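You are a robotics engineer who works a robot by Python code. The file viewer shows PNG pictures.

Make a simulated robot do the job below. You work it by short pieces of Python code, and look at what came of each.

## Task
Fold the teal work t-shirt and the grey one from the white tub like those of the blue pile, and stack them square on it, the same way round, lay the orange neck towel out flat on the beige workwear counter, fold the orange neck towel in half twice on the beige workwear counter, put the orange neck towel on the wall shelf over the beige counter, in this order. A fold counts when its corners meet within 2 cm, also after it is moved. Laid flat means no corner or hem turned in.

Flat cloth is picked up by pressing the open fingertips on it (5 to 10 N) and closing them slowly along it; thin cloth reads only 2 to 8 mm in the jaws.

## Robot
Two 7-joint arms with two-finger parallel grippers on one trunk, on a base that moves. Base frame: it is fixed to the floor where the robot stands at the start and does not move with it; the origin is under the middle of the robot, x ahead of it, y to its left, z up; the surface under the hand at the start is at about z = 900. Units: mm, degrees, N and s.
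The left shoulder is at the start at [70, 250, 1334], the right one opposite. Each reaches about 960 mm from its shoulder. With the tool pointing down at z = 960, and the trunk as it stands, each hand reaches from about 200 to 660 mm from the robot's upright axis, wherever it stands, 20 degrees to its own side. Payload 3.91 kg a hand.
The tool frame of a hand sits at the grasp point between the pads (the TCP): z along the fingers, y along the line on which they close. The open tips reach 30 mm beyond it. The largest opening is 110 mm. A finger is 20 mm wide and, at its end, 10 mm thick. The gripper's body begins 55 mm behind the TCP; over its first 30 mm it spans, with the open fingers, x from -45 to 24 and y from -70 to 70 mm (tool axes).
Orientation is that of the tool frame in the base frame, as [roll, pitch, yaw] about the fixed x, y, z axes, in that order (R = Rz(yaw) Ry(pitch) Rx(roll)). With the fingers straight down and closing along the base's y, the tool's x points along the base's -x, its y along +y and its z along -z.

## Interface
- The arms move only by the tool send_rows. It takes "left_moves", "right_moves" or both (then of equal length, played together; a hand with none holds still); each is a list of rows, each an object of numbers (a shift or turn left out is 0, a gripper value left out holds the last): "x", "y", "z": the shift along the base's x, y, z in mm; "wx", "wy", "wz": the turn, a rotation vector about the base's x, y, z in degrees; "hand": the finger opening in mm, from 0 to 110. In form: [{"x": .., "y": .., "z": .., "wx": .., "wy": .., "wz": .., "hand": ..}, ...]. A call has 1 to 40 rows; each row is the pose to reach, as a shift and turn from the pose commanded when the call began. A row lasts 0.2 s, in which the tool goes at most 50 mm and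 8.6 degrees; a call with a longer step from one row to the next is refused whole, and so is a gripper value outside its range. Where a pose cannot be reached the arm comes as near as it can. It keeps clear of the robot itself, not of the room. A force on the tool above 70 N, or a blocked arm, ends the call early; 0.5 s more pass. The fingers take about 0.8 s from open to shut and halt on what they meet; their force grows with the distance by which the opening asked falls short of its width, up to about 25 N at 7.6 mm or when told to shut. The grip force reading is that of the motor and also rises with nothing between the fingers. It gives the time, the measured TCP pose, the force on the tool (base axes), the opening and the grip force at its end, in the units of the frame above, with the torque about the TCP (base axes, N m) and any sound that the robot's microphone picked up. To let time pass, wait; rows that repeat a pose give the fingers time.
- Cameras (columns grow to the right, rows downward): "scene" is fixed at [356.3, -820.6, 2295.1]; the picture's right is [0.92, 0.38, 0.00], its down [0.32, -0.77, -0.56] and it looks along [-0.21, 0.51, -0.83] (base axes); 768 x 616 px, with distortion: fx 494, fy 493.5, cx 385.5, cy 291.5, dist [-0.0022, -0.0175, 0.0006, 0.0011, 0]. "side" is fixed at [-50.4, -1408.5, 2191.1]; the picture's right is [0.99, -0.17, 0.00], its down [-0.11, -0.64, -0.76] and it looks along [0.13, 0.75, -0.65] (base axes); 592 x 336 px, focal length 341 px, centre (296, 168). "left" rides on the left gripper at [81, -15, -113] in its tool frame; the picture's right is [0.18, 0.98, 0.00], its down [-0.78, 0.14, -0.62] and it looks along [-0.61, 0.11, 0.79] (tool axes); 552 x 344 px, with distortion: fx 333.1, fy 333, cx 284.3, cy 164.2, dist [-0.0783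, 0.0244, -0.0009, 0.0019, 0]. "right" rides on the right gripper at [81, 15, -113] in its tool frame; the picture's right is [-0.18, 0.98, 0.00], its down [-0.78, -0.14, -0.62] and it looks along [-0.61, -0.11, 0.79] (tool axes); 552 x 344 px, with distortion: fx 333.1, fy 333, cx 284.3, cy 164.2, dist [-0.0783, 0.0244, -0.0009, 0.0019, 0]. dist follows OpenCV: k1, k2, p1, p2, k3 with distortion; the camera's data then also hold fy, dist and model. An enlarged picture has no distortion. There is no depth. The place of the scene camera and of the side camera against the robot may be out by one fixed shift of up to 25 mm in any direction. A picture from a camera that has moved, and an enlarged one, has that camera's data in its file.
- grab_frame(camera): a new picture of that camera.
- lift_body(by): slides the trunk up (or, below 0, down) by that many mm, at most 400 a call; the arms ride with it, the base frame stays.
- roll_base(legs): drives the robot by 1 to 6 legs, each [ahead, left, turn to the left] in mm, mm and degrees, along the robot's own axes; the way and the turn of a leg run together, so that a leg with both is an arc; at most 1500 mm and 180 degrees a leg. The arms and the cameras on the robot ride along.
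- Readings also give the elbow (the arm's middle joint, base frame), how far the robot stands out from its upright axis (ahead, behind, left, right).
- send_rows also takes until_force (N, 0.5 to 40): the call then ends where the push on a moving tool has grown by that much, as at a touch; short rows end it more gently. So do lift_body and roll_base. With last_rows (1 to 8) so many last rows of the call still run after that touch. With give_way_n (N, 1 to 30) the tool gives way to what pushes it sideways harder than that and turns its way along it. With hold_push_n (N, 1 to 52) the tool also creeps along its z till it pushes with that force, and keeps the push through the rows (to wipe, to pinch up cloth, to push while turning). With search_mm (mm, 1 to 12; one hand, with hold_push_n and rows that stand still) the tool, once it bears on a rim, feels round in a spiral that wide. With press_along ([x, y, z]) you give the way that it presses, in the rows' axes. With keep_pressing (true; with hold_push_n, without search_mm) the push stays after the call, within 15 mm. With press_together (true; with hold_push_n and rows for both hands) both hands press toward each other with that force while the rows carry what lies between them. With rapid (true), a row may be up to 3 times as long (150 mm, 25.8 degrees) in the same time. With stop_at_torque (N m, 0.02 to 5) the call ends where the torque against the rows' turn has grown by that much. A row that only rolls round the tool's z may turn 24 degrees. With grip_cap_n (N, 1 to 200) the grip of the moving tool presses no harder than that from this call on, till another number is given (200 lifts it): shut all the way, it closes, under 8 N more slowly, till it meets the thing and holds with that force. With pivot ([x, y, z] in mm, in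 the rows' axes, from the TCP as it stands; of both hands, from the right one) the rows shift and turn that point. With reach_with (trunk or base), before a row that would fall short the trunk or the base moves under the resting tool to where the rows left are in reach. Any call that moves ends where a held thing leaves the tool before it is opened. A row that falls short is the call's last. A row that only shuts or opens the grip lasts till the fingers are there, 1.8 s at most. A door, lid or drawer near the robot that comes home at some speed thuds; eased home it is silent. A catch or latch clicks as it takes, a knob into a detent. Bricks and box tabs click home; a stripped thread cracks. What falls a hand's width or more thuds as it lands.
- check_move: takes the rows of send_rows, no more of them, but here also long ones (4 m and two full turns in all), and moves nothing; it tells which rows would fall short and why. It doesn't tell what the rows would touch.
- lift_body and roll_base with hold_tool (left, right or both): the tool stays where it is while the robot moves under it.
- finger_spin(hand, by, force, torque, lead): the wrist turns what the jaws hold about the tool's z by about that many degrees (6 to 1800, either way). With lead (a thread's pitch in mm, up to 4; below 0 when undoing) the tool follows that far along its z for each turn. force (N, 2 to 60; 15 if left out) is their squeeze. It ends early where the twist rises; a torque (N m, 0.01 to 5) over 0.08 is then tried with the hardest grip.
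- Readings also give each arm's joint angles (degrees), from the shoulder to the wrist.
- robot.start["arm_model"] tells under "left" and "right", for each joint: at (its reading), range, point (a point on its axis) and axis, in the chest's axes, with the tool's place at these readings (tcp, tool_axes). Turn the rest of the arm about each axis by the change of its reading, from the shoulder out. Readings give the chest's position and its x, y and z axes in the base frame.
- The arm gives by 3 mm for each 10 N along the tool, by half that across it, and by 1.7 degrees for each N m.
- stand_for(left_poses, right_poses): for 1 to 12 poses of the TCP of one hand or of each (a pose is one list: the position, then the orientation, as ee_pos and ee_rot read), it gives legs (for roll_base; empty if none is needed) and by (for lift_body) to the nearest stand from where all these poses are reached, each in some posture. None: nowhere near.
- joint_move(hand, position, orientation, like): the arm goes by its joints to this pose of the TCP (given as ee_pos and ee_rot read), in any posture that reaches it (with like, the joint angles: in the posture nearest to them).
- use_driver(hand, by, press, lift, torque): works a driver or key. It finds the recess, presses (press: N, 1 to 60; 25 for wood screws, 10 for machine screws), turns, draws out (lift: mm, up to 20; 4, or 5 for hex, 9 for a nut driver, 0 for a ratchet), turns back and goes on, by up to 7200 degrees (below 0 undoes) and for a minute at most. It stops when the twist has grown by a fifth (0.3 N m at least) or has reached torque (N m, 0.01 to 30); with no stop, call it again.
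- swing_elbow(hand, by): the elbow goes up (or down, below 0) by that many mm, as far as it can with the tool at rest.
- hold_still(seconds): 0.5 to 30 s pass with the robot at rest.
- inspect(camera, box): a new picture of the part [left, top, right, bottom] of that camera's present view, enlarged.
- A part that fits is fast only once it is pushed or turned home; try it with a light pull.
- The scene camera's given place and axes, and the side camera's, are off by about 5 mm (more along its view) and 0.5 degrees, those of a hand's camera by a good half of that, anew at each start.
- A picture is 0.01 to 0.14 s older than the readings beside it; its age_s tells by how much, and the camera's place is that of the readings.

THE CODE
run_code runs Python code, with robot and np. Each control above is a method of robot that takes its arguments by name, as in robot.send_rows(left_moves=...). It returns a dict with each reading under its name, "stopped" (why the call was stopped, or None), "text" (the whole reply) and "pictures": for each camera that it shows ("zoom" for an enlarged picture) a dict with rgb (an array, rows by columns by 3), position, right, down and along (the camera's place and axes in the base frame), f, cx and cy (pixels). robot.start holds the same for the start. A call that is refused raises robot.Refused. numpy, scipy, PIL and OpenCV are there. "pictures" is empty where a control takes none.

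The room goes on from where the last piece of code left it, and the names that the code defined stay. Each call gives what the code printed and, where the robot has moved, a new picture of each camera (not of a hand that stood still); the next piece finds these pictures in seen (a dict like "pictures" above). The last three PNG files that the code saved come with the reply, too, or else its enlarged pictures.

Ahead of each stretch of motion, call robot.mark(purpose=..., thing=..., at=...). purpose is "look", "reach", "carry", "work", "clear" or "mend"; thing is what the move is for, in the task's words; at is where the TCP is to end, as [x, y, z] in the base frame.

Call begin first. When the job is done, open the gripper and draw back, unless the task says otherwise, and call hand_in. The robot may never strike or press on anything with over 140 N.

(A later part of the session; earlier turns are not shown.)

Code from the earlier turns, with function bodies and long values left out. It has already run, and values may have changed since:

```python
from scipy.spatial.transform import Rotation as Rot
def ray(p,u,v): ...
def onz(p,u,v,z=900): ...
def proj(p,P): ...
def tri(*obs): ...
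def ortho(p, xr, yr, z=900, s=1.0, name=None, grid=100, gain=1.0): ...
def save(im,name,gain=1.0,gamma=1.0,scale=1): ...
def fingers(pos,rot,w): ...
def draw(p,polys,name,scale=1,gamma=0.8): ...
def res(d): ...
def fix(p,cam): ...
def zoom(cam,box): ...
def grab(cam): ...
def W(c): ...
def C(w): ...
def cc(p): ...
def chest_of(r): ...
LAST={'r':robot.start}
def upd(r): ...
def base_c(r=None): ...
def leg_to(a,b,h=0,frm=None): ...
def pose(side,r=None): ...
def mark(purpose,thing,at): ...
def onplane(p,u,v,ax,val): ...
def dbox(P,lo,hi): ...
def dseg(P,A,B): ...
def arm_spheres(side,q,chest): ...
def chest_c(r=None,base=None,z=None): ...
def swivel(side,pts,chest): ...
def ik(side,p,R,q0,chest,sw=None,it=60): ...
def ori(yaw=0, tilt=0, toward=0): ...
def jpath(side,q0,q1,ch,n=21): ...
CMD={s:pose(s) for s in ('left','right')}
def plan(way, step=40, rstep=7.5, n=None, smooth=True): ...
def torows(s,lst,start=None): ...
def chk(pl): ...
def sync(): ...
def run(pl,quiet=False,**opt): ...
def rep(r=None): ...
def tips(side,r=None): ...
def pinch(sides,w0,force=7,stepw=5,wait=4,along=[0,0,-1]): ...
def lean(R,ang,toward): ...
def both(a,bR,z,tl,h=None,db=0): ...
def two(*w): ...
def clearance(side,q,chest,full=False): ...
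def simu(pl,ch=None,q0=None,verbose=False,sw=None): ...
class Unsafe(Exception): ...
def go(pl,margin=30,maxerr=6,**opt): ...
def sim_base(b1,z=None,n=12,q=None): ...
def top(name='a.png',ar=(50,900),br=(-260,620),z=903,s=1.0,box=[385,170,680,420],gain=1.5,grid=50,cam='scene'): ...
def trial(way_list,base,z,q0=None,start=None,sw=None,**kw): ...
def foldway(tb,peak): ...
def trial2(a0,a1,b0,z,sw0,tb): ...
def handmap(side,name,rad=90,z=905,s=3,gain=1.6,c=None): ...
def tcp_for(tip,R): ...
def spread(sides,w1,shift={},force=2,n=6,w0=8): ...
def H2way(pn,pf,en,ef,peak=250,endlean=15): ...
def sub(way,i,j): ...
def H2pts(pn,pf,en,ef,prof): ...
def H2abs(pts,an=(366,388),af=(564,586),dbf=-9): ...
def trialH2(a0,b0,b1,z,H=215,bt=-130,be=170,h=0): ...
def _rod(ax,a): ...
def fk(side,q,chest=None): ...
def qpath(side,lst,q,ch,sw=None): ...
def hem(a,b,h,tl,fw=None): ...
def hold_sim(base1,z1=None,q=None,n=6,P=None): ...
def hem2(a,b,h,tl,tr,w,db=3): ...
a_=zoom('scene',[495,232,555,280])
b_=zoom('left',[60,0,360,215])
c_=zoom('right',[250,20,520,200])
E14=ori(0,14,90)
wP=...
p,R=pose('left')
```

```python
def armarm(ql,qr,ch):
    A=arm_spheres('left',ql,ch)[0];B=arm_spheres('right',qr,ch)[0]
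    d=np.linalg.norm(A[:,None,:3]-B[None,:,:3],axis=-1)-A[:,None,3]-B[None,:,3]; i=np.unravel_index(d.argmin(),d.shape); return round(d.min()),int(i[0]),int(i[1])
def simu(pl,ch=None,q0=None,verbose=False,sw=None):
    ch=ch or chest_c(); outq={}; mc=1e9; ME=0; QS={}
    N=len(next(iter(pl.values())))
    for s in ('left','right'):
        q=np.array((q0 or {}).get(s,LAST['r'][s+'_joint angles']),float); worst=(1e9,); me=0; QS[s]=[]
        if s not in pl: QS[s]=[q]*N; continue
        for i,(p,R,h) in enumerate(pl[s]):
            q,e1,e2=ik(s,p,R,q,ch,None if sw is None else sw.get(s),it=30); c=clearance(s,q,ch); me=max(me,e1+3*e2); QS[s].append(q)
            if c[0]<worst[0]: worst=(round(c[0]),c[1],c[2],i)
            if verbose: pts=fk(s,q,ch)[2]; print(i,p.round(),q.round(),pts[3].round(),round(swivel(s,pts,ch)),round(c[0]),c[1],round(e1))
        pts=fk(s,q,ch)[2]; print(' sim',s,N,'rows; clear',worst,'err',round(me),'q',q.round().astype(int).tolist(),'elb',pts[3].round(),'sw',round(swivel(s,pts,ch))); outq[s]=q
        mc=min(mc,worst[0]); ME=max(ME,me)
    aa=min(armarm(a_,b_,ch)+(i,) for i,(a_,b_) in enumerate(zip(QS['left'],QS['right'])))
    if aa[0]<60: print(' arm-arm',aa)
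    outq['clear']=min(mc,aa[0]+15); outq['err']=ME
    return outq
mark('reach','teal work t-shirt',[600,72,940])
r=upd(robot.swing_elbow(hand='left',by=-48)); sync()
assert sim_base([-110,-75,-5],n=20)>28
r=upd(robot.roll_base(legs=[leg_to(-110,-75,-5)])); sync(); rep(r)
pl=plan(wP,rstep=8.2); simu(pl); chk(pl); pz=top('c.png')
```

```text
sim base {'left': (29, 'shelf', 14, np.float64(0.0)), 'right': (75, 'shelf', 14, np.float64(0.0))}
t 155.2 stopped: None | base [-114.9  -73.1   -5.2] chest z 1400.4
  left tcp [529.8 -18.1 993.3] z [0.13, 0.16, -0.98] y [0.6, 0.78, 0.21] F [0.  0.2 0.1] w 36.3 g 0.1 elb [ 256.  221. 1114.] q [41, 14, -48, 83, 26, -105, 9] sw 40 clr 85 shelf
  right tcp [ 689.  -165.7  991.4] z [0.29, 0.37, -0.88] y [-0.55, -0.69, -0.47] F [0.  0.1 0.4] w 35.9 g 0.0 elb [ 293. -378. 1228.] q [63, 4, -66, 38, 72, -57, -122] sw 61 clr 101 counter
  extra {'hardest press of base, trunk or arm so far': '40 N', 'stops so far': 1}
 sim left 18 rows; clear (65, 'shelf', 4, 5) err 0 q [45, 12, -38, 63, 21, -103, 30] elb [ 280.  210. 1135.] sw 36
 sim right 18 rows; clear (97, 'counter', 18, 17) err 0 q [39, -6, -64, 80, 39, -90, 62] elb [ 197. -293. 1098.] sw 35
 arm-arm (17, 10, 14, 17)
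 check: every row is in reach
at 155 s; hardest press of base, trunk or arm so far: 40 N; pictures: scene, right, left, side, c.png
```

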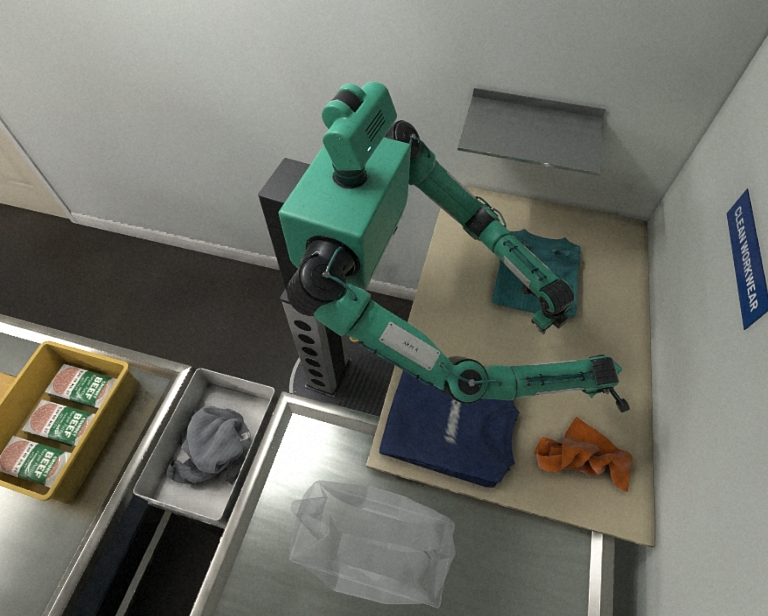

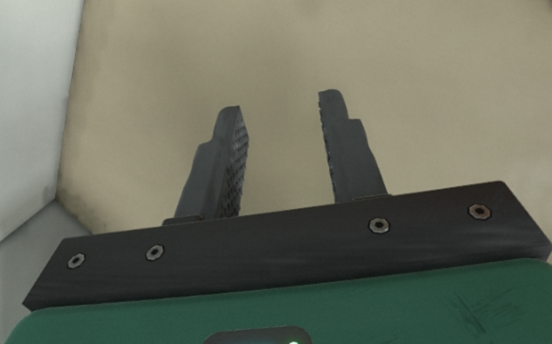

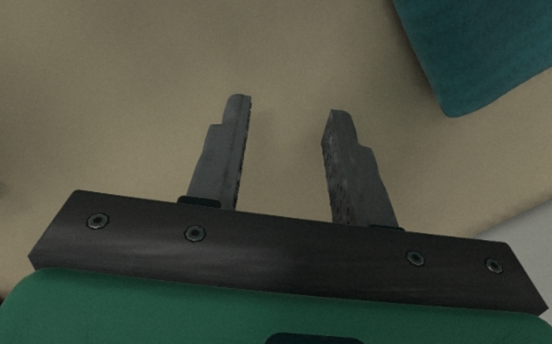

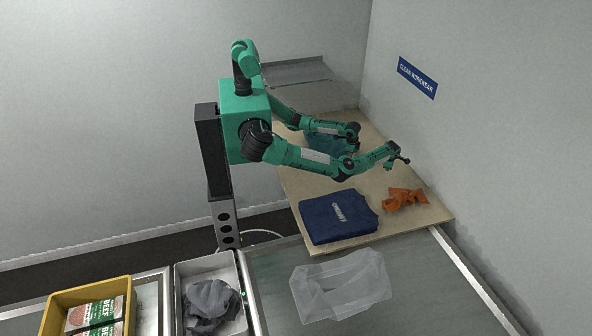

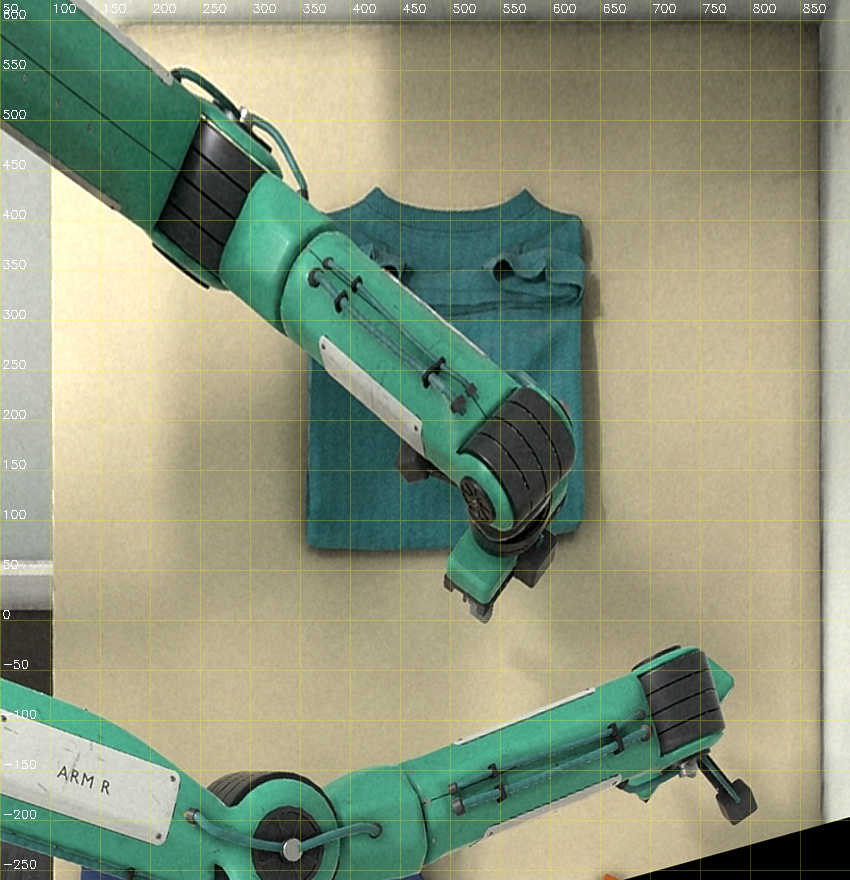

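```python
go(pl,margin=30)
hl=handmap('left','a.png',z=915,gain=1.6,rad=70,s=4);hr=handmap('right','b.png',z=912,gain=1.3,rad=70,s=4)
```

```text
sim left 18 rows; clear (65, 'shelf', 4, 5) err 0 q [45, 12, -38, 63, 21, -103, 30] elb [ 280.  210. 1135.] sw 36
 sim right 18 rows; clear (97, 'counter', 18, 17) err 0 q [39, -6, -64, 80, 39, -90, 62] elb [ 197. -293. 1098.] sw 35
 arm-arm (17, 10, 14, 17)
t 159.2 stopped: None | base [-114.9  -73.1   -5.2] chest z 1400.0
  left tcp [600.5  72.  973.8] z [0.0, 0.25, -0.97] y [-0.0, 0.97, 0.25] F [0.3 0.3 0.6] w 40.3 g 0.1 elb [ 276.  209. 1133.] q [45, 12, -37, 64, 21, -104, 30] sw 35 clr 88 shelf
  right tcp [380.8  70.6 974.5] z [-0.0, 0.24, -0.97] y [-0.0, 0.97, 0.24] F [ 0.1 -0.5  0.1] w 40.0 g 0.1 elb [ 193. -292. 1097.] q [39, -6, -64, 80, 39, -90, 62] sw 34 clr 99 counter
  extra {'hardest press of base, trunk or arm so far': '40 N', 'stops so far': 1}
left tips [600.5  79.4 944.7]
right tips [380.7  77.7 945.4]
at 159 s; hardest press of base, trunk or arm so far: 40 N; pictures: scene, right, left, side, a.png, b.png
```

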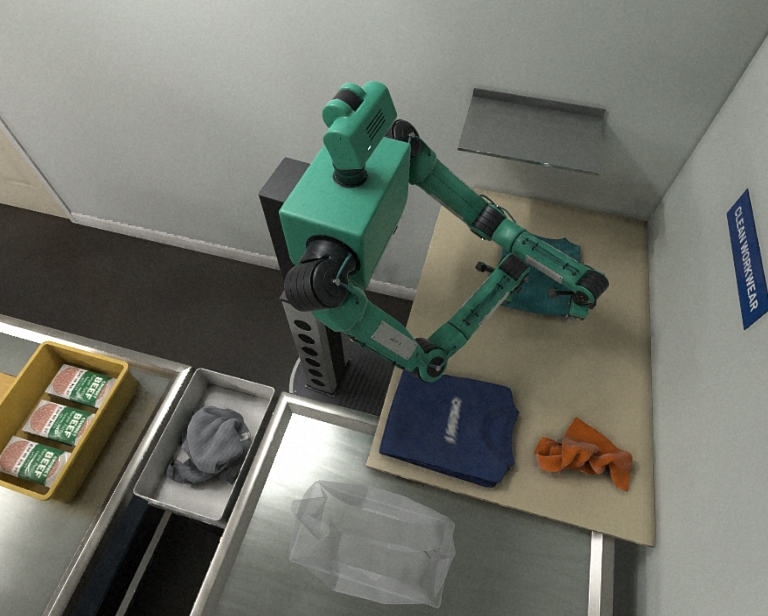

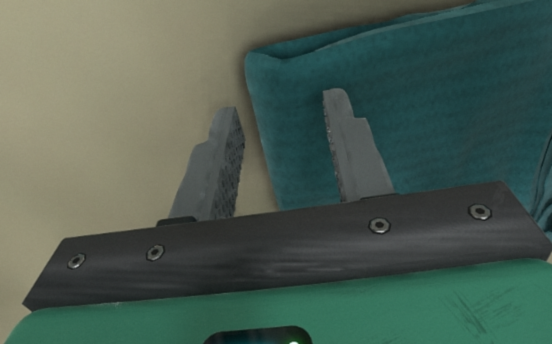

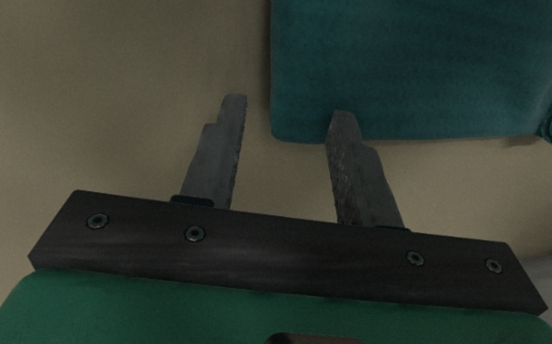

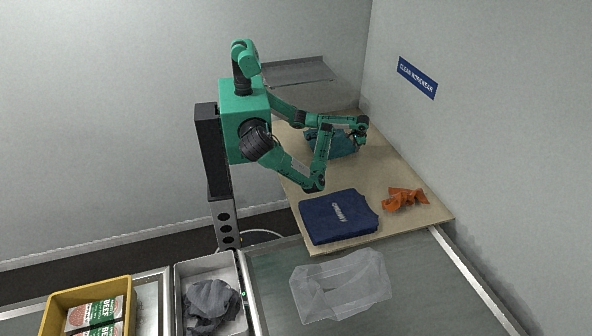

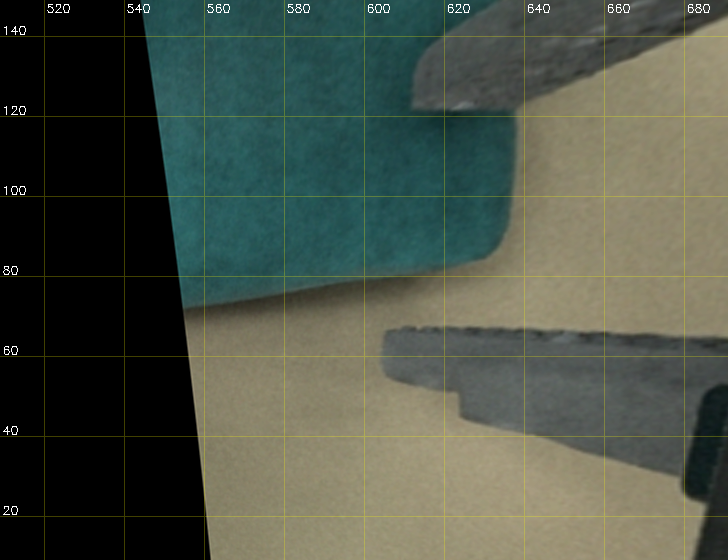

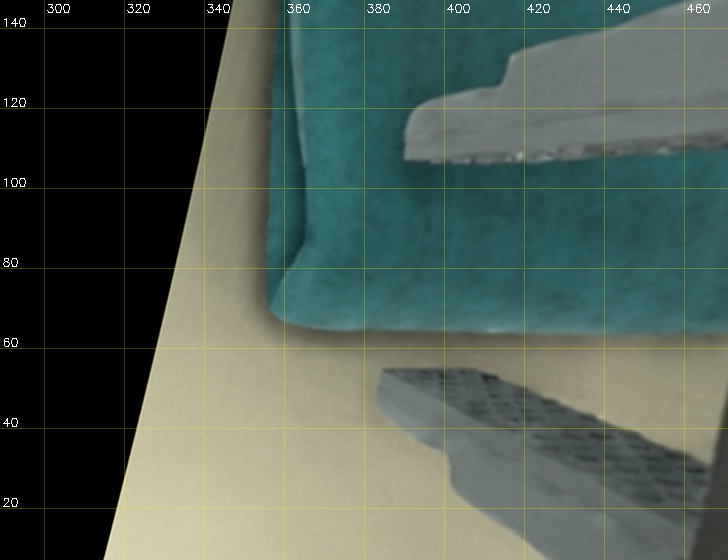

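```python
pl=plan({'left':[(tcp_for([604,87,910],E14),E14,40)],'right':[(tcp_for([383,77,912],E14),E14,40)]},step=9); go(pl,quiet=True)
r=pinch(['left','right'],40,force=8,wait=3,stepw=5)
a_=zoom('left',[150,10,430,185]); b_=zoom('right',[150,10,430,185]); save(np.hstack([np.clip(a_['rgb']*1.4,0,255),b_['rgb']]),'a.png',1.1,0.75)
```

```text
sim left 4 rows; clear (62, 'counter', 18, 3) err 0 q [45, 11, -38, 58, 20, -99, 28] elb [ 276.  207. 1129.] sw 36
 sim right 4 rows; clear (64, 'counter', 18, 3) err 0 q [37, -6, -65, 76, 38, -86, 60] elb [ 188. -290. 1091.] sw 34
 arm-arm (15, 10, 14, 0)
t 170.0 stopped: None | base [-114.9  -73.1   -5.2] chest z 1400.1
  left tcp [604.5  79.9 937.4] z [0.0, 0.24, -0.97] y [0.0, 0.97, 0.24] F [0.9 0.9 8.1] w 8.9 g 22.4 elb [ 272.  206. 1129.] q [44, 11, -37, 59, 20, -98, 28] sw 36 clr 62 counter
  right tcp [385.   68.5 938.5] z [0.01, 0.25, -0.97] y [-0.0, 0.97, 0.25] F [1.8 0.8 7.9] w 8.5 g 12.0 elb [ 184. -292. 1089.] q [37, -6, -64, 76, 37, -85, 60] sw 34 clr 62 counter
  extra {'left_mean force': [0.29, 1.24, 7.74], 'right_mean force': [1.23, 0.65, 7.59], 'hardest press of base, trunk or arm so far': '40 N', 'stops so far': 1}
at 170 s; hardest press of base, trunk or arm so far: 40 N; pictures: scene, right, left, side, a.png
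```

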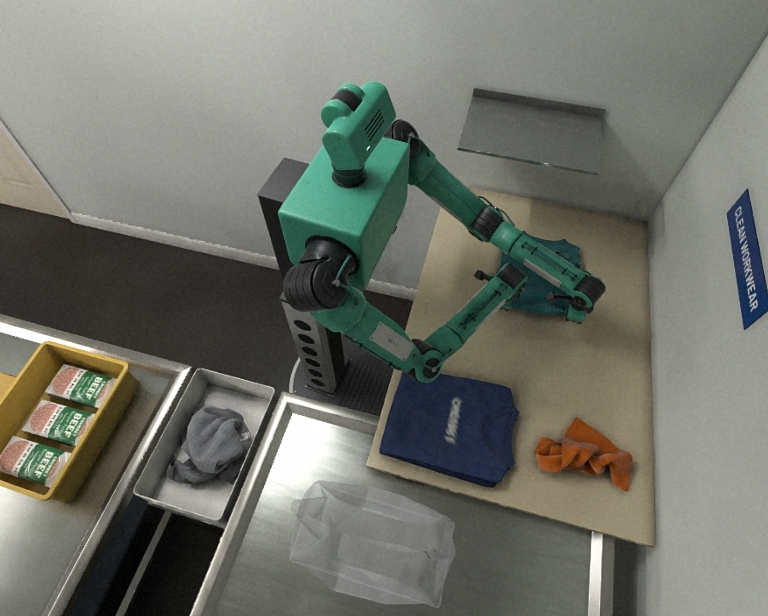

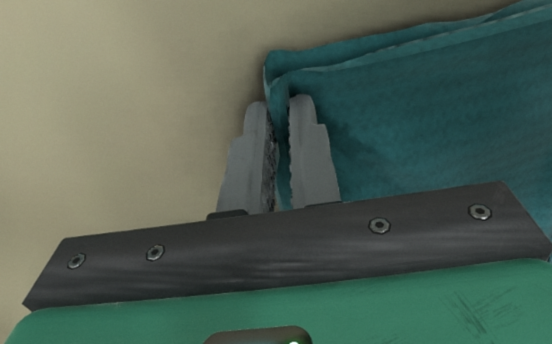

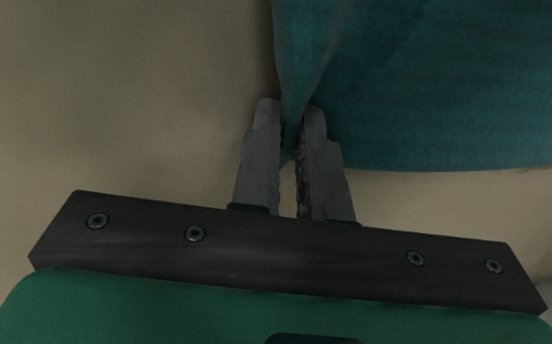

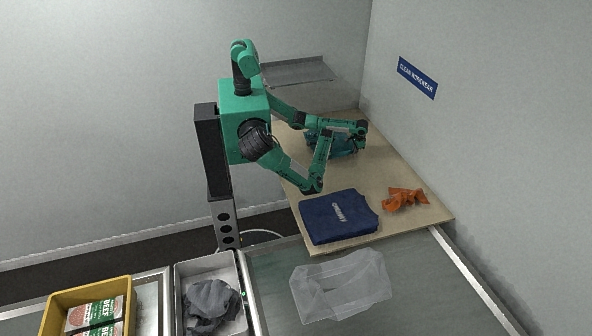

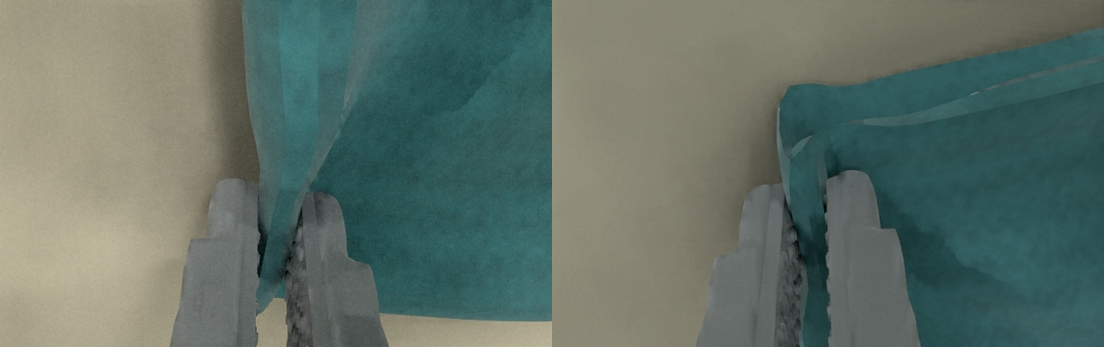

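```python
def Rz(a): return Rot.from_euler('z',a,degrees=True).as_matrix()
TL,TR=tips('left'),tips('right'); HL=np.linalg.norm((TL-TR)[:2])/2; print(TL,TR,HL)
def bun(a,b,z,psi,tau,w=0,hl=None):
    hl=hl or HL; e=np.array([np.cos(np.radians(psi)),np.sin(np.radians(psi)),0]); R=Rz(psi)@ori(0,tau,90); c=np.array([a,b,z])
    return ((tcp_for(c+hl*e,R),R,w),(tcp_for(c-hl*e,R),R,w))
W1=two(bun(495,70,1000,5,16),bun(485,10,1120,20,8),bun(465,-70,1190,45,-10))
for z in (1400,):
    q=trial([W1],base_c(),z)
    print([min(clearance(s,q[s],chest_c(z=zz)) for zz in (1430,1470,1500)) for s in q])
    q=trial([two(bun(450,-150,1310,70,-30),bun(450,-220,1320,95,-45),bun(440,-230,1320,108,-50))],base_c(),1500,q0=q)
q=trial([two(bun(495,70,1000,5,16),bun(485,10,1130,20,8),bun(465,-80,1250,45,-15),bun(460,-170,1310,75,-40),bun(470,-260,1320,95,-55))],base_c(),1400)
```

```text
[604.5  87.1 908.3] [385.2  76.1 909.5] 109.77849754195277
 sim left 11 rows; clear (5, 'shelf', 7, 8) err 9 q [58, 22, -40, 94, 55, -113, 97] elb [ 313.  277. 1213.] sw 44
 sim right 11 rows; clear (99, 'counter', 18, 0) err 0 q [73, 18, -71, 110, 70, -114, 34] elb [ 291. -467. 1295.] sw 69
 arm-arm (16, 10, 17, 2)
[(-6.553032595865545, 'shelf', 7), (332.804576609851, 'pile', 7)]
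 sim left 10 rows; clear (-11, 'shelf', 7, 0) err 133 q [55, 1, -67, 117, 0, -114, 171] elb [ 306.  131. 1277.] sw 49
 sim right 10 rows; clear (390, 'pile', 17, 9) err 0 q [74, 62, -78, 125, 47, -56, -40] elb [  98. -688. 1446.] sw 85
 arm-arm (25, 19, 20, 8)
 sim left 20 rows; clear (-10, 'shelf', 7, 9) err 43 q [76, 7, -70, 114, 23, -114, 171] elb [ 367.  167. 1311.] sw 68
 sim right 20 rows; clear (100, 'counter', 18, 0) err 0 q [86, 63, -77, 128, 48, -68, -29] elb [  99. -691. 1390.] sw 84
 arm-arm (16, 10, 17, 2)
at 170 s; hardest press of base, trunk or arm so far: 40 N; pictures: none, as the robot has not moved
```

```python
qn={s:LAST['r'][s+'_joint angles'] for s in CMD}
print([min(clearance(s,qn[s],chest_c(z=zz)) for zz in (1430,1470,1500)) for s in qn])
for B in ([-280,-85,-15],[-260,-85,-22],[-330,-85,-15]):
    print(B); sim_base(B,z=1500); chx=chest_c(base=B,z=1500)
    t=[fk(s,qn[s],chx) for s in ('left','right')]; c=(t[0][0]+t[1][0])/2; print(' centre',c); p0=3+B[2]+5.2
    q=trial([two(bun(c[0]+10,c[1]-10,1130,p0+18,5),bun(c[0]+30,c[1]-50,1250,p0+45,-15),bun(c[0]+50,-200,1320,70,-35),bun(440,-369,1320,91,-50))],B,1500)
```

```text
[(66.85397520816696, 'shelf', 7), (92.27973266622166, 'counter', 18)]
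[-280, -85, -15]
 sim base {'left': (64, 'shelf', 7, np.float64(0.0)), 'right': (162, 'counter', 18, np.float64(0.0))}
 centre [ 338.5  -38.5 1039.9]
 sim left 18 rows; clear (90, 'shelf', 7, 6) err 3 q [47, -8, -34, 88, -18, -98, 134] elb [ 121.   -4. 1241.] sw 19
 sim right 18 rows; clear (205, 'counter', 18, 0) err 0 q [74, 41, -72, 91, 49, -55, -51] elb [ -48. -661. 1418.] sw 76
 arm-arm (27, 19, 20, 10)
[-260, -85, -22]
 sim base {'left': (64, 'shelf', 7, np.float64(0.0)), 'right': (152, 'pile', 18, np.float64(1.0))}
 centre [ 359.5 -114.3 1039.9]
 sim left 20 rows; clear (148, 'shelf', 7, 6) err 3 q [43, -2, -31, 98, -20, -103, 133] elb [ 150.   -9. 1218.] sw 19
 sim right 20 rows; clear (185, 'pile', 18, 0) err 0 q [75, 33, -73, 88, 49, -55, -53] elb [ -52. -653. 1415.] sw 75
 arm-arm (20, 19, 20, 12)
[-330, -85, -15]
 sim base {'left': (64, 'shelf', 7, np.float64(0.0)), 'right': (162, 'counter', 18, np.float64(0.0))}
 centre [ 288.5  -38.5 1039.9]
 sim left 19 rows; clear (93, 'shelf', 7, 6) err 3 q [51, -8, -32, 79, -16, -92, 133] elb [  88.   -7. 1263.] sw 19
 sim right 19 rows; clear (204, 'counter', 18, 0) err 0 q [75, 34, -72, 79, 51, -53, -57] elb [ -63. -633. 1421.] sw 75
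 arm-arm (29, 19, 20, 10)
at 170 s; hardest press of base, trunk or arm so far: 40 N; pictures: none, as the robot has not moved
```

```python
mark('carry','teal work t-shirt',[140,-369,960])
r=upd(robot.lift_body(by=100)); sync()
assert not r['stopped'] and min(r['left_width'],r['right_width'])>4, r['text']
r=upd(robot.roll_base(legs=[leg_to(-280,-85,-15)])); sync(); rep(r)
assert not r['stopped']
c=(tips('left')+tips('right'))/2; d=tips('left')-tips('right'); p0=np.degrees(np.arctan2(d[1],d[0])); print(c,p0)
pl=plan(two(bun(c[0]+10,c[1]-10,1130,p0+18,5),bun(c[0]+30,c[1]-40,1260,p0+45,-15),bun(c[0]+50,-190,1325,70,-35),bun(440,-369,1330,91,-50)),step=35,rstep=7)
go(pl)
```

```text
t 174.5 stopped: None | base [-274.7  -84.4  -15.2] chest z 1500.0
  left tcp [ 455.8  -56.8 1033.9] z [0.04, 0.23, -0.97] y [0.17, 0.96, 0.24] F [ 0.   0.4 -0.1] w 8.1 g 20.7 elb [ 149.  124. 1227.] q [44, 11, -37, 59, 20, -98, 28] sw 35 clr 146 shelf
  right tcp [ 237.4  -30.7 1033.9] z [0.05, 0.24, -0.97] y [0.17, 0.95, 0.25] F [ 0.   0.1 -0.4] w 7.8 g 10.6 elb [ -23. -351. 1188.] q [37, -6, -64, 76, 37, -85, 60] sw 34 clr 158 counter
  extra {'hardest press of base, trunk or arm so far': '40 N', 'stops so far': 1}
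[ 347.9  -36.6 1004.8] -6.889699667399379
 sim left 20 rows; clear (74, 'shelf', 7, 7) err 3 q [48, -6, -37, 90, -16, -100, 136] elb [ 139.    3. 1247.] sw 23
 sim right 20 rows; clear (194, 'counter', 18, 0) err 0 q [75, 41, -72, 92, 49, -56, -51] elb [ -44. -667. 1425.] sw 77
 arm-arm (27, 19, 20, 11)
t 180.2 stopped: None | base [-274.5  -84.4  -15.3] chest z 1499.3
  left tcp [ 414.5 -261.1 1349.5] z [0.76, 0.01, -0.65] y [-0.65, -0.01, -0.76] F [-0.2 -0.2 -0.5] w 7.4 g 18.9 elb [ 146.   11. 1252.] q [49, -4, -39, 91, -13, -102, 138] sw 26 clr 246 shelf
  right tcp [ 418.6 -480.2 1348.8] z [0.76, 0.01, -0.64] y [-0.64, -0.01, -0.76] F [0.3 0.2 0.1] w 7.0 g 8.4 elb [ -46. -676. 1477.] q [86, 43, -87, 94, 52, -51, -43] sw 88 clr 402 pile
  extra {'hardest press of base, trunk or arm so far': '40 N', 'stops so far': 1}
at 181 s; hardest press of base, trunk or arm so far: 40 N; pictures: scene, right, left, side
```

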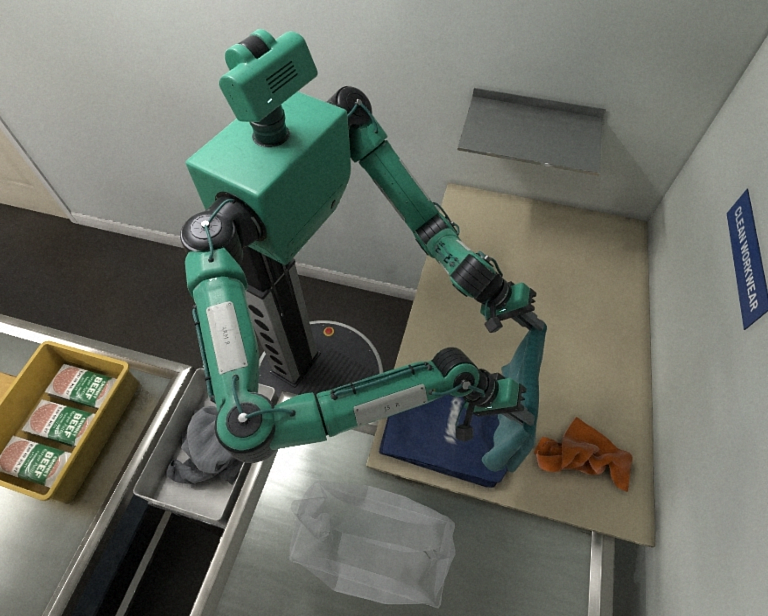

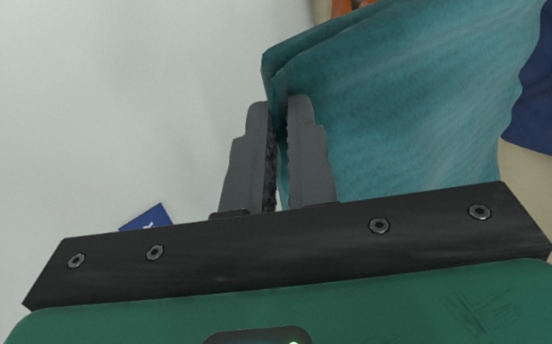

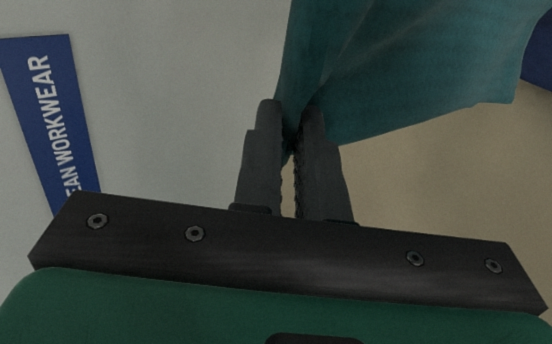

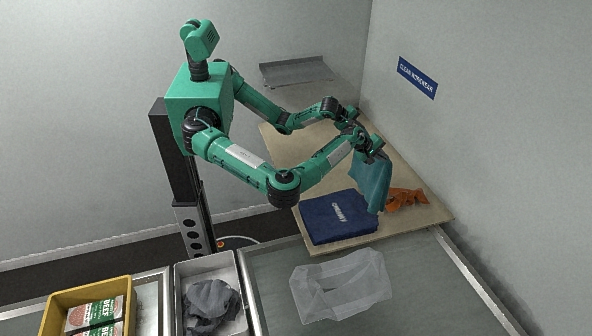

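```python
s1=zoom('side',[335,135,415,225]); save(s1,'a.png',1.3,0.75,1.8)
s2=zoom('scene',[460,315,570,490]); save(s2,'b.png',1.3,0.75,1.2)
b_=zoom('right',[250,0,552,200]); a_=zoom('left',[250,0,552,200]); save(np.hstack([np.clip(a_['rgb']*1.4,0,255),b_['rgb']]),'c.png',1.1,0.75)
```

```text
at 182 s; hardest press of base, trunk or arm so far: 40 N; pictures: a.png, b.png, c.png
```

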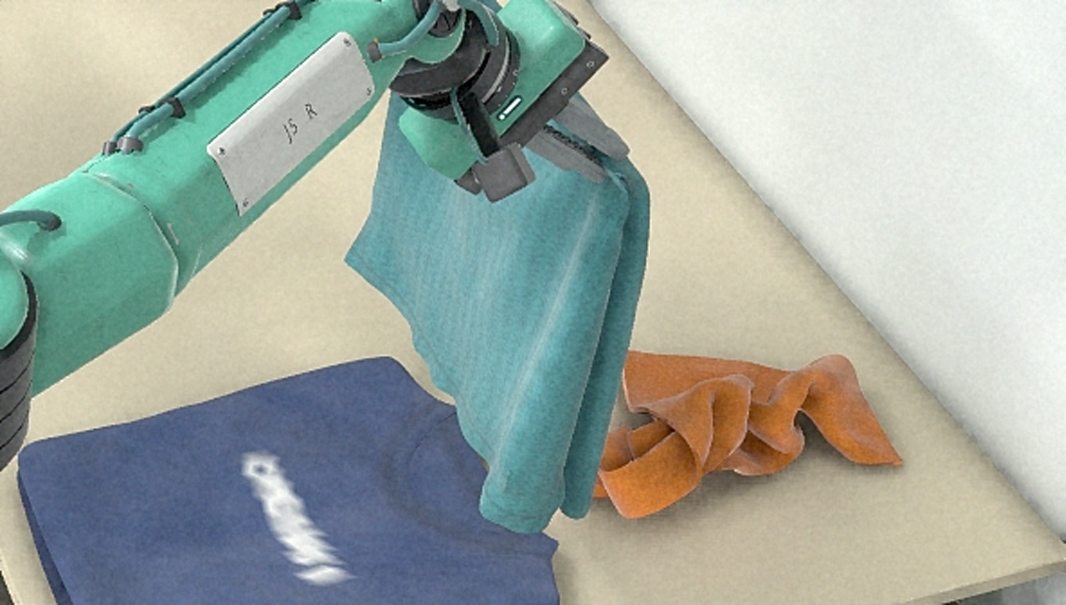

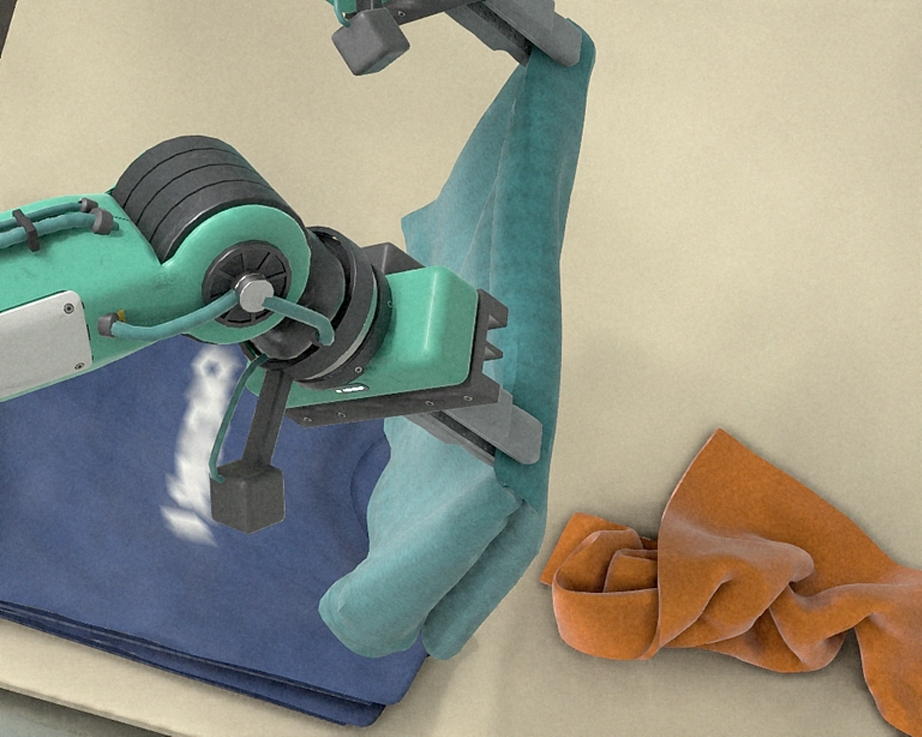

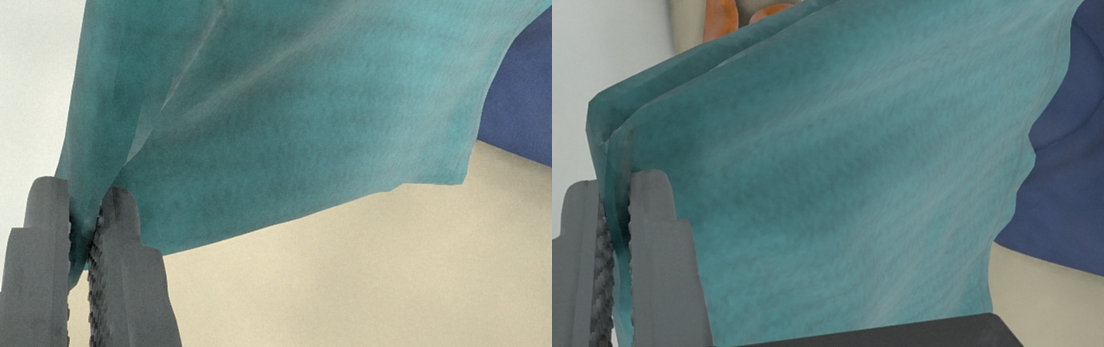

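```python
print('hem R',tri((cc(s1),540/1.8,531/1.8),(cc(s2),355/1.2,652/1.2)),'\nshoulder R',tri((cc(s1),578/1.8,517/1.8),(cc(s2),448/1.2,658/1.2)),'\nhem L',tri((cc(s1),345/1.8,259/1.8),(cc(s2),402/1.2,219/1.2)))
LAY=[(480,1305,-50),(465,1268,-50),(400,1205,-52),(300,1115,-56),(220,1035,-60),(172,975,-60),(158,950,-60)]
WL=two(*[bun(a_,-369,z_,91,t_) for a_,z_,t_ in LAY])
for B,z in ((base_c(),1500),([-380,-85,-15],1500),([-400,-85,-22],1450),([-380,-85,-25],1500)):
    q,mc,me=hold_sim(B,z); print(B,z,mc,me); trial([WL],B,z,q0=q)
```

```text
hem R (array([ 422.7, -516. , 1039.9]), [5.929500757448507, 5.929500757448293]) 
shoulder R (array([ 477.4, -490.2, 1006. ]), [0.23326942563838535, 0.23326942563840097]) 
hem L (array([ 405.6, -231.7, 1048.5]), [1.718694846548403, 1.718694846548391])
[-274.5  -84.4  -15.3] 1500 (244, 'left', 'shelf', 5) 0
 sim left 14 rows; clear (50, 'counter', 17, 13) err 3 q [-4, -8, -51, 82, -68, -69, 171] elb [-178.   76. 1106.] sw -12
 sim right 14 rows; clear (47, 'steel', 17, 13) err 0 q [21, 55, -76, 101, -44, -34, 15] elb [-267. -673. 1273.] sw 94
 arm-arm (32, 19, 20, 0)
[-380, -85, -15] 1500 (250, 'left', 'shelf', 5) 0
 sim left 14 rows; clear (50, 'counter', 17, 13) err 1 q [8, -6, -49, 76, -57, -66, 171] elb [-195.   68. 1110.] sw 4
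 sim right 14 rows; clear (47, 'steel', 17, 13) err 0 q [26, 45, -69, 89, -30, -27, 0] elb [-316. -639. 1237.] sw 80
 arm-arm (32, 19, 20, 0)
[-400, -85, -22] 1450 (252, 'left', 'shelf', 5) 0
 sim left 14 rows; clear (50, 'counter', 17, 13) err 0 q [14, 4, -54, 87, -45, -79, 171] elb [-135.   94. 1066.] sw 19
 sim right 14 rows; clear (47, 'steel', 17, 13) err 0 q [38, 40, -76, 89, -14, -28, -13] elb [-334. -641. 1202.] sw 78
 arm-arm (32, 19, 20, 0)
[-380, -85, -25] 1500 (250, 'left', 'shelf', 5) 0
 sim left 14 rows; clear (50, 'counter', 17, 13) err 1 q [4, -1, -41, 83, -58, -69, 171] elb [-184.   74. 1103.] sw 2
 sim right 14 rows; clear (47, 'steel', 17, 13) err 0 q [31, 34, -71, 82, -20, -22, -16] elb [-345. -607. 1212.] sw 71
 arm-arm (32, 19, 20, 0)
at 182 s; hardest press of base, trunk or arm so far: 40 N; pictures: none, as the robot has not moved
```

```python
LAYC=[(520,1285,-50),(505,1243,-50),(440,1180,-50),(340,1090,-50),(260,1010,-50),(212,950,-48),(196,922,-45)]
WL=two(bun(490,-200,1320,90,-50),*[bun(a_,-55,z_,90,t_) for a_,z_,t_ in LAYC])
for B,z in ((base_c(),1500),([-340,-85,-15],1500),([-340,-85,-8],1450),([-320,-90,-10],1420)):
    q,mc,me=hold_sim(B,z); print(B,z,mc,me); trial([WL],B,z,q0=q)
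```

```text
[-274.5  -84.4  -15.3] 1500 (244, 'left', 'shelf', 5) 0
 sim left 22 rows; clear (30, 'counter', 17, 21) err 0 q [-22, 22, -23, 111, -28, -53, 149] elb [-224.  306. 1145.] sw 23
 sim right 22 rows; clear (30, 'counter', 17, 21) err 0 q [48, 14, -111, 94, -5, -69, 11] elb [ -19. -496. 1233.] sw 76
 arm-arm (32, 19, 20, 0)
[-340, -85, -15] 1500 (248, 'left', 'shelf', 5) 0
 sim left 22 rows; clear (30, 'counter', 17, 21) err 0 q [-13, 22, -22, 106, -21, -53, 145] elb [-239.  292. 1131.] sw 27
 sim right 22 rows; clear (30, 'counter', 17, 21) err 0 q [51, 11, -109, 85, -1, -62, 9] elb [ -60. -479. 1246.] sw 80
 arm-arm (32, 19, 20, 0)
[-340, -85, -8] 1450 (248, 'left', 'shelf', 5) 0
 sim left 22 rows; clear (30, 'counter', 17, 21) err 0 q [-7, 21, -28, 110, -17, -60, 138] elb [-244.  292. 1075.] sw 25
 sim right 22 rows; clear (30, 'counter', 17, 21) err 0 q [55, 20, -108, 97, 2, -70, 11] elb [ -16. -500. 1225.] sw 83
 arm-arm (32, 19, 20, 0)
[-320, -90, -10] 1420 (248, 'left', 'shelf', 5) 0
 sim left 22 rows; clear (30, 'counter', 17, 21) err 0 q [-11, 22, -25, 118, -17, -64, 137] elb [-239.  296. 1051.] sw 25
 sim right 22 rows; clear (30, 'counter', 17, 21) err 0 q [58, 18, -110, 102, 5, -74, 12] elb [   6. -509. 1211.] sw 84
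 arm-arm (32, 19, 20, 0)
at 182 s; hardest press of base, trunk or arm so far: 40 N; pictures: none, as the robot has not moved
```

```python
mark('mend','teal work t-shirt',[175,-55,943])
go(plan(WL,step=32),margin=25,quiet=True)
pl=plan(two(bun(194,-55,924,90,-45,24),bun(172,-55,934,90,-42,30),bun(158,-55,955,90,-30,40)),step=10,rstep=6); go(pl,margin=25)
pz=top('c.png',ar=(50,700),br=(-540,200),z=912,s=1.3,box=[370,270,620,500])
```

```text
sim left 26 rows; clear (30, 'counter', 17, 25) err 0 q [-23, 21, -22, 112, -28, -53, 148] elb [-228.  301. 1147.] sw 23
 sim right 26 rows; clear (30, 'counter', 17, 25) err 0 q [48, 14, -112, 94, -5, -70, 12] elb [ -13. -498. 1231.] sw 76
 arm-arm (32, 19, 20, 0)
 sim left 6 rows; clear (36, 'counter', 17, 0) err 0 q [-21, 24, -22, 122, -10, -72, 139] elb [-213.  318. 1150.] sw 25
 sim right 6 rows; clear (36, 'counter', 17, 0) err 0 q [52, 16, -108, 103, 15, -74, 3] elb [  -3. -514. 1258.] sw 76
 arm-arm (32, 19, 20, 0)
t 190.4 stopped: None | base [-274.5  -84.4  -15.2] chest z 1499.5
  left tcp [142.3  54.8 981.3] z [0.5, 0.0, -0.87] y [-0.87, 0.0, -0.5] F [0.2 0.3 0.6] w 40.3 g 0.0 elb [-216.  317. 1151.] q [-22, 24, -22, 122, -10, -72, 139] sw 25 clr 93 counter
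  right tcp [ 143.  -164.3  982.6] z [0.5, 0.01, -0.87] y [-0.87, 0.0, -0.5] F [ 0.4 -0.   0.5] w 40.0 g 0.1 elb [  -3. -517. 1258.] q [52, 16, -108, 104, 15, -74, 3] sw 76 clr 94 counter
  extra {'hardest press of base, trunk or arm so far': '40 N', 'stops so far': 1}
at 190 s; hardest press of base, trunk or arm so far: 40 N; pictures: scene, right, left, side, c.png
```

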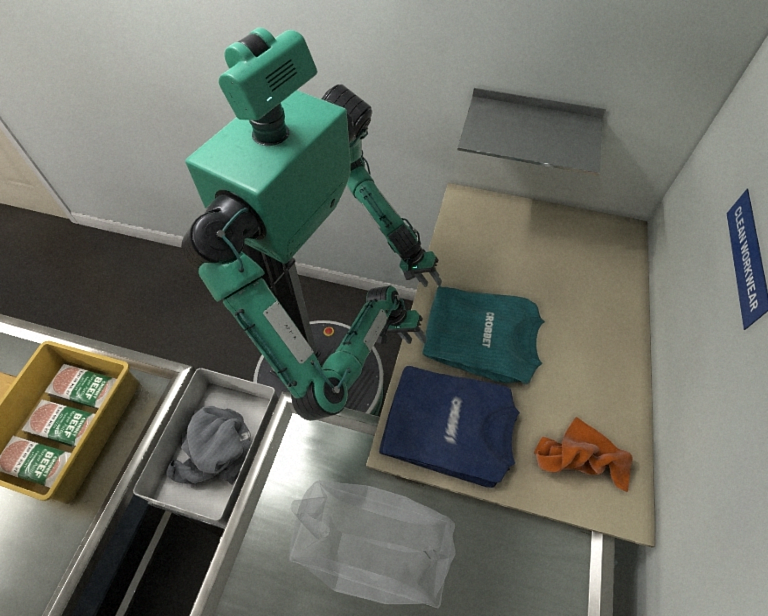

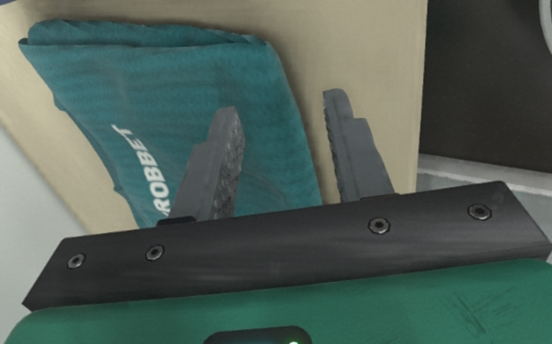

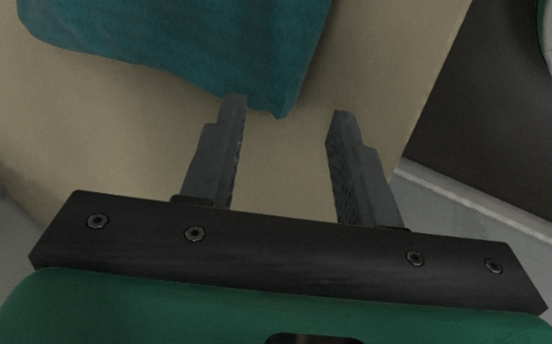

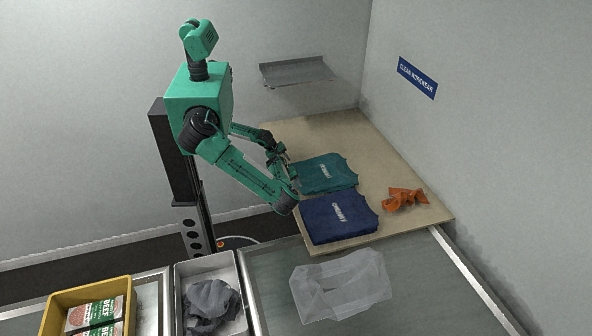

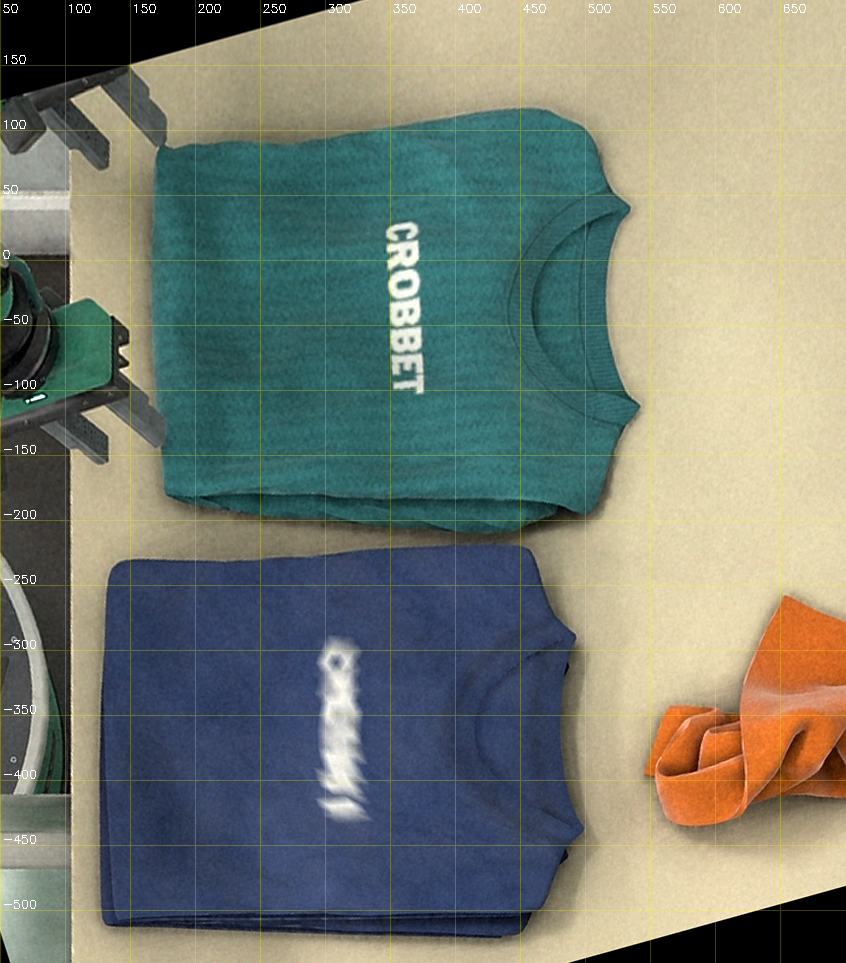

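```python
s1=zoom('side',[290,148,375,198]); save(s1,'a.png',1.3,0.75,1.7)
s2=zoom('scene',[470,330,560,402]); save(s2,'b.png',1.3,0.75,1.2)
s3=zoom('right',[0,0,300,187]); save(s3,'c.png',1.1,0.8,1.6)
```

```text
at 190 s; hardest press of base, trunk or arm so far: 40 N; pictures: a.png, b.png, c.png
```

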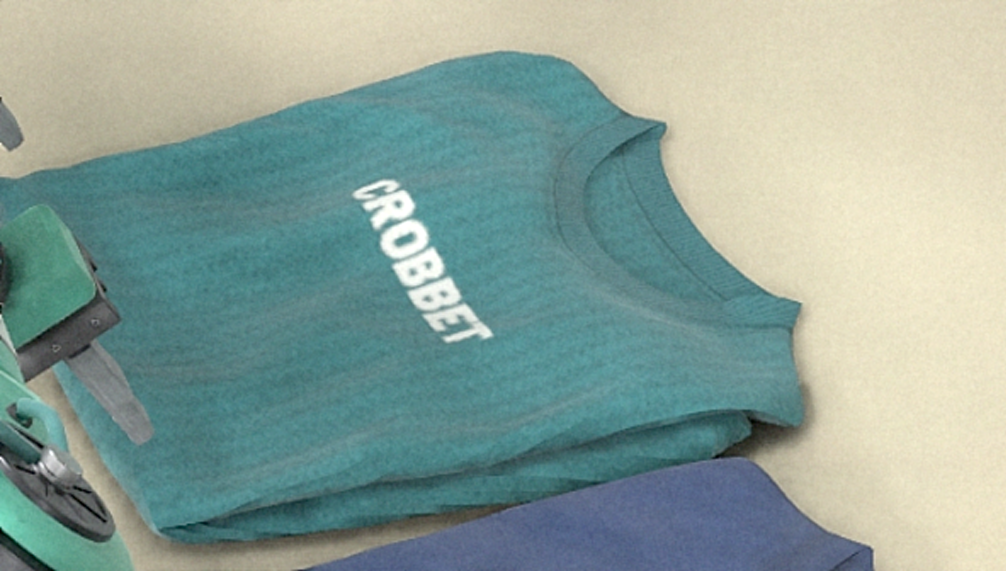

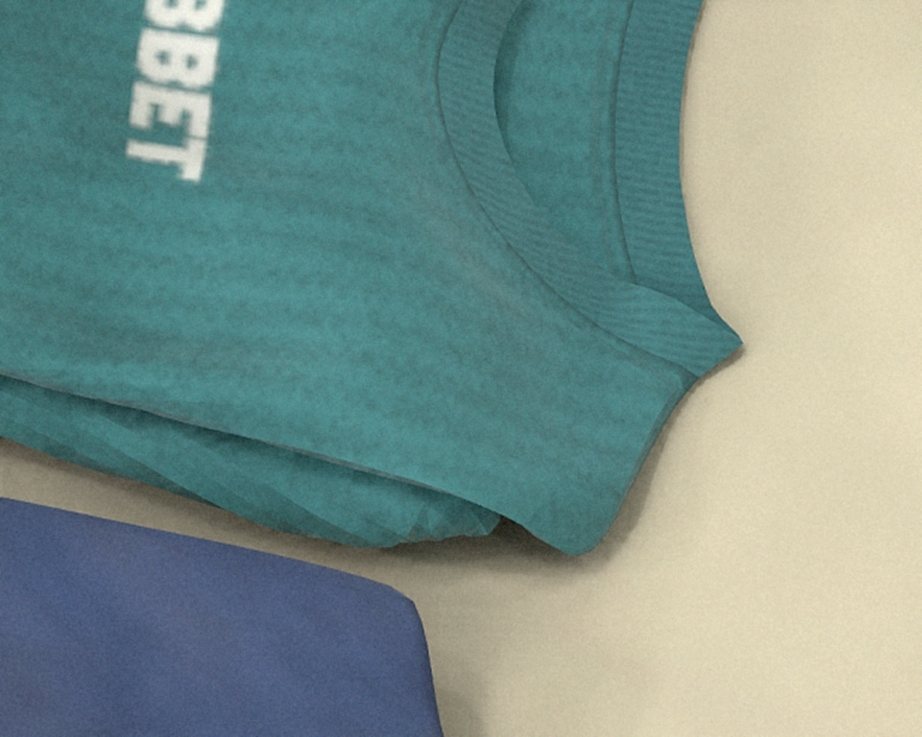

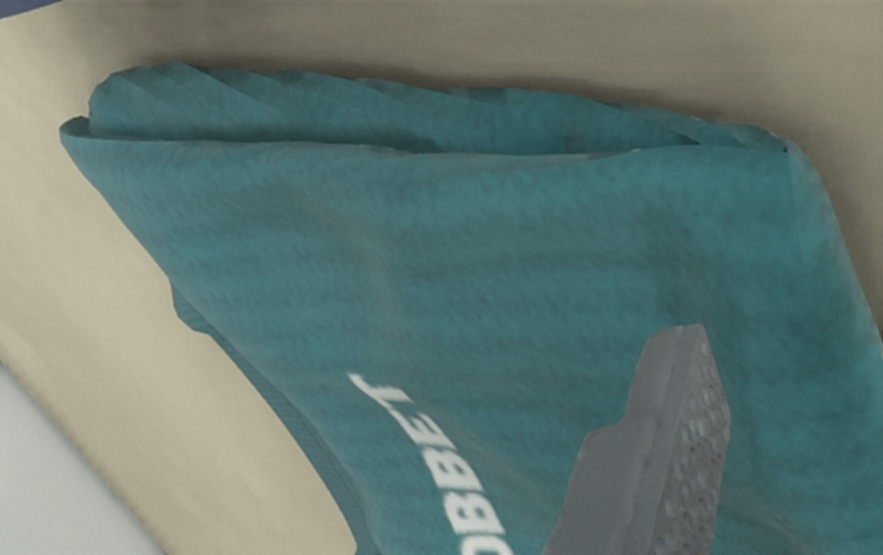

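```python
mark('reach','teal work t-shirt',[178,-52,938])
go(plan(two(bun(184,-52,945,91.5,-14,42,hl=108)),step=15,rstep=6),quiet=True)
hl=handmap('left','a.png',z=912,gain=1.6,rad=70,s=4);hr=handmap('right','b.png',z=912,gain=1.3,rad=70,s=4)
```

```text
sim left 3 rows; clear (92, 'counter', 17, 0) err 0 q [-11, 23, -19, 116, 8, -87, 133] elb [-152.  295. 1132.] sw 28
 sim right 3 rows; clear (89, 'pile', 17, 1) err 0 q [57, 12, -104, 92, 41, -69, -12] elb [  26. -495. 1280.] sw 80
 arm-arm (29, 19, 20, 2)
left tips [181.8  55.9 945.1]
right tips [ 187.3 -160.5  943.7]
at 192 s; hardest press of base, trunk or arm so far: 40 N; pictures: scene, right, left, side, a.png, b.png
```

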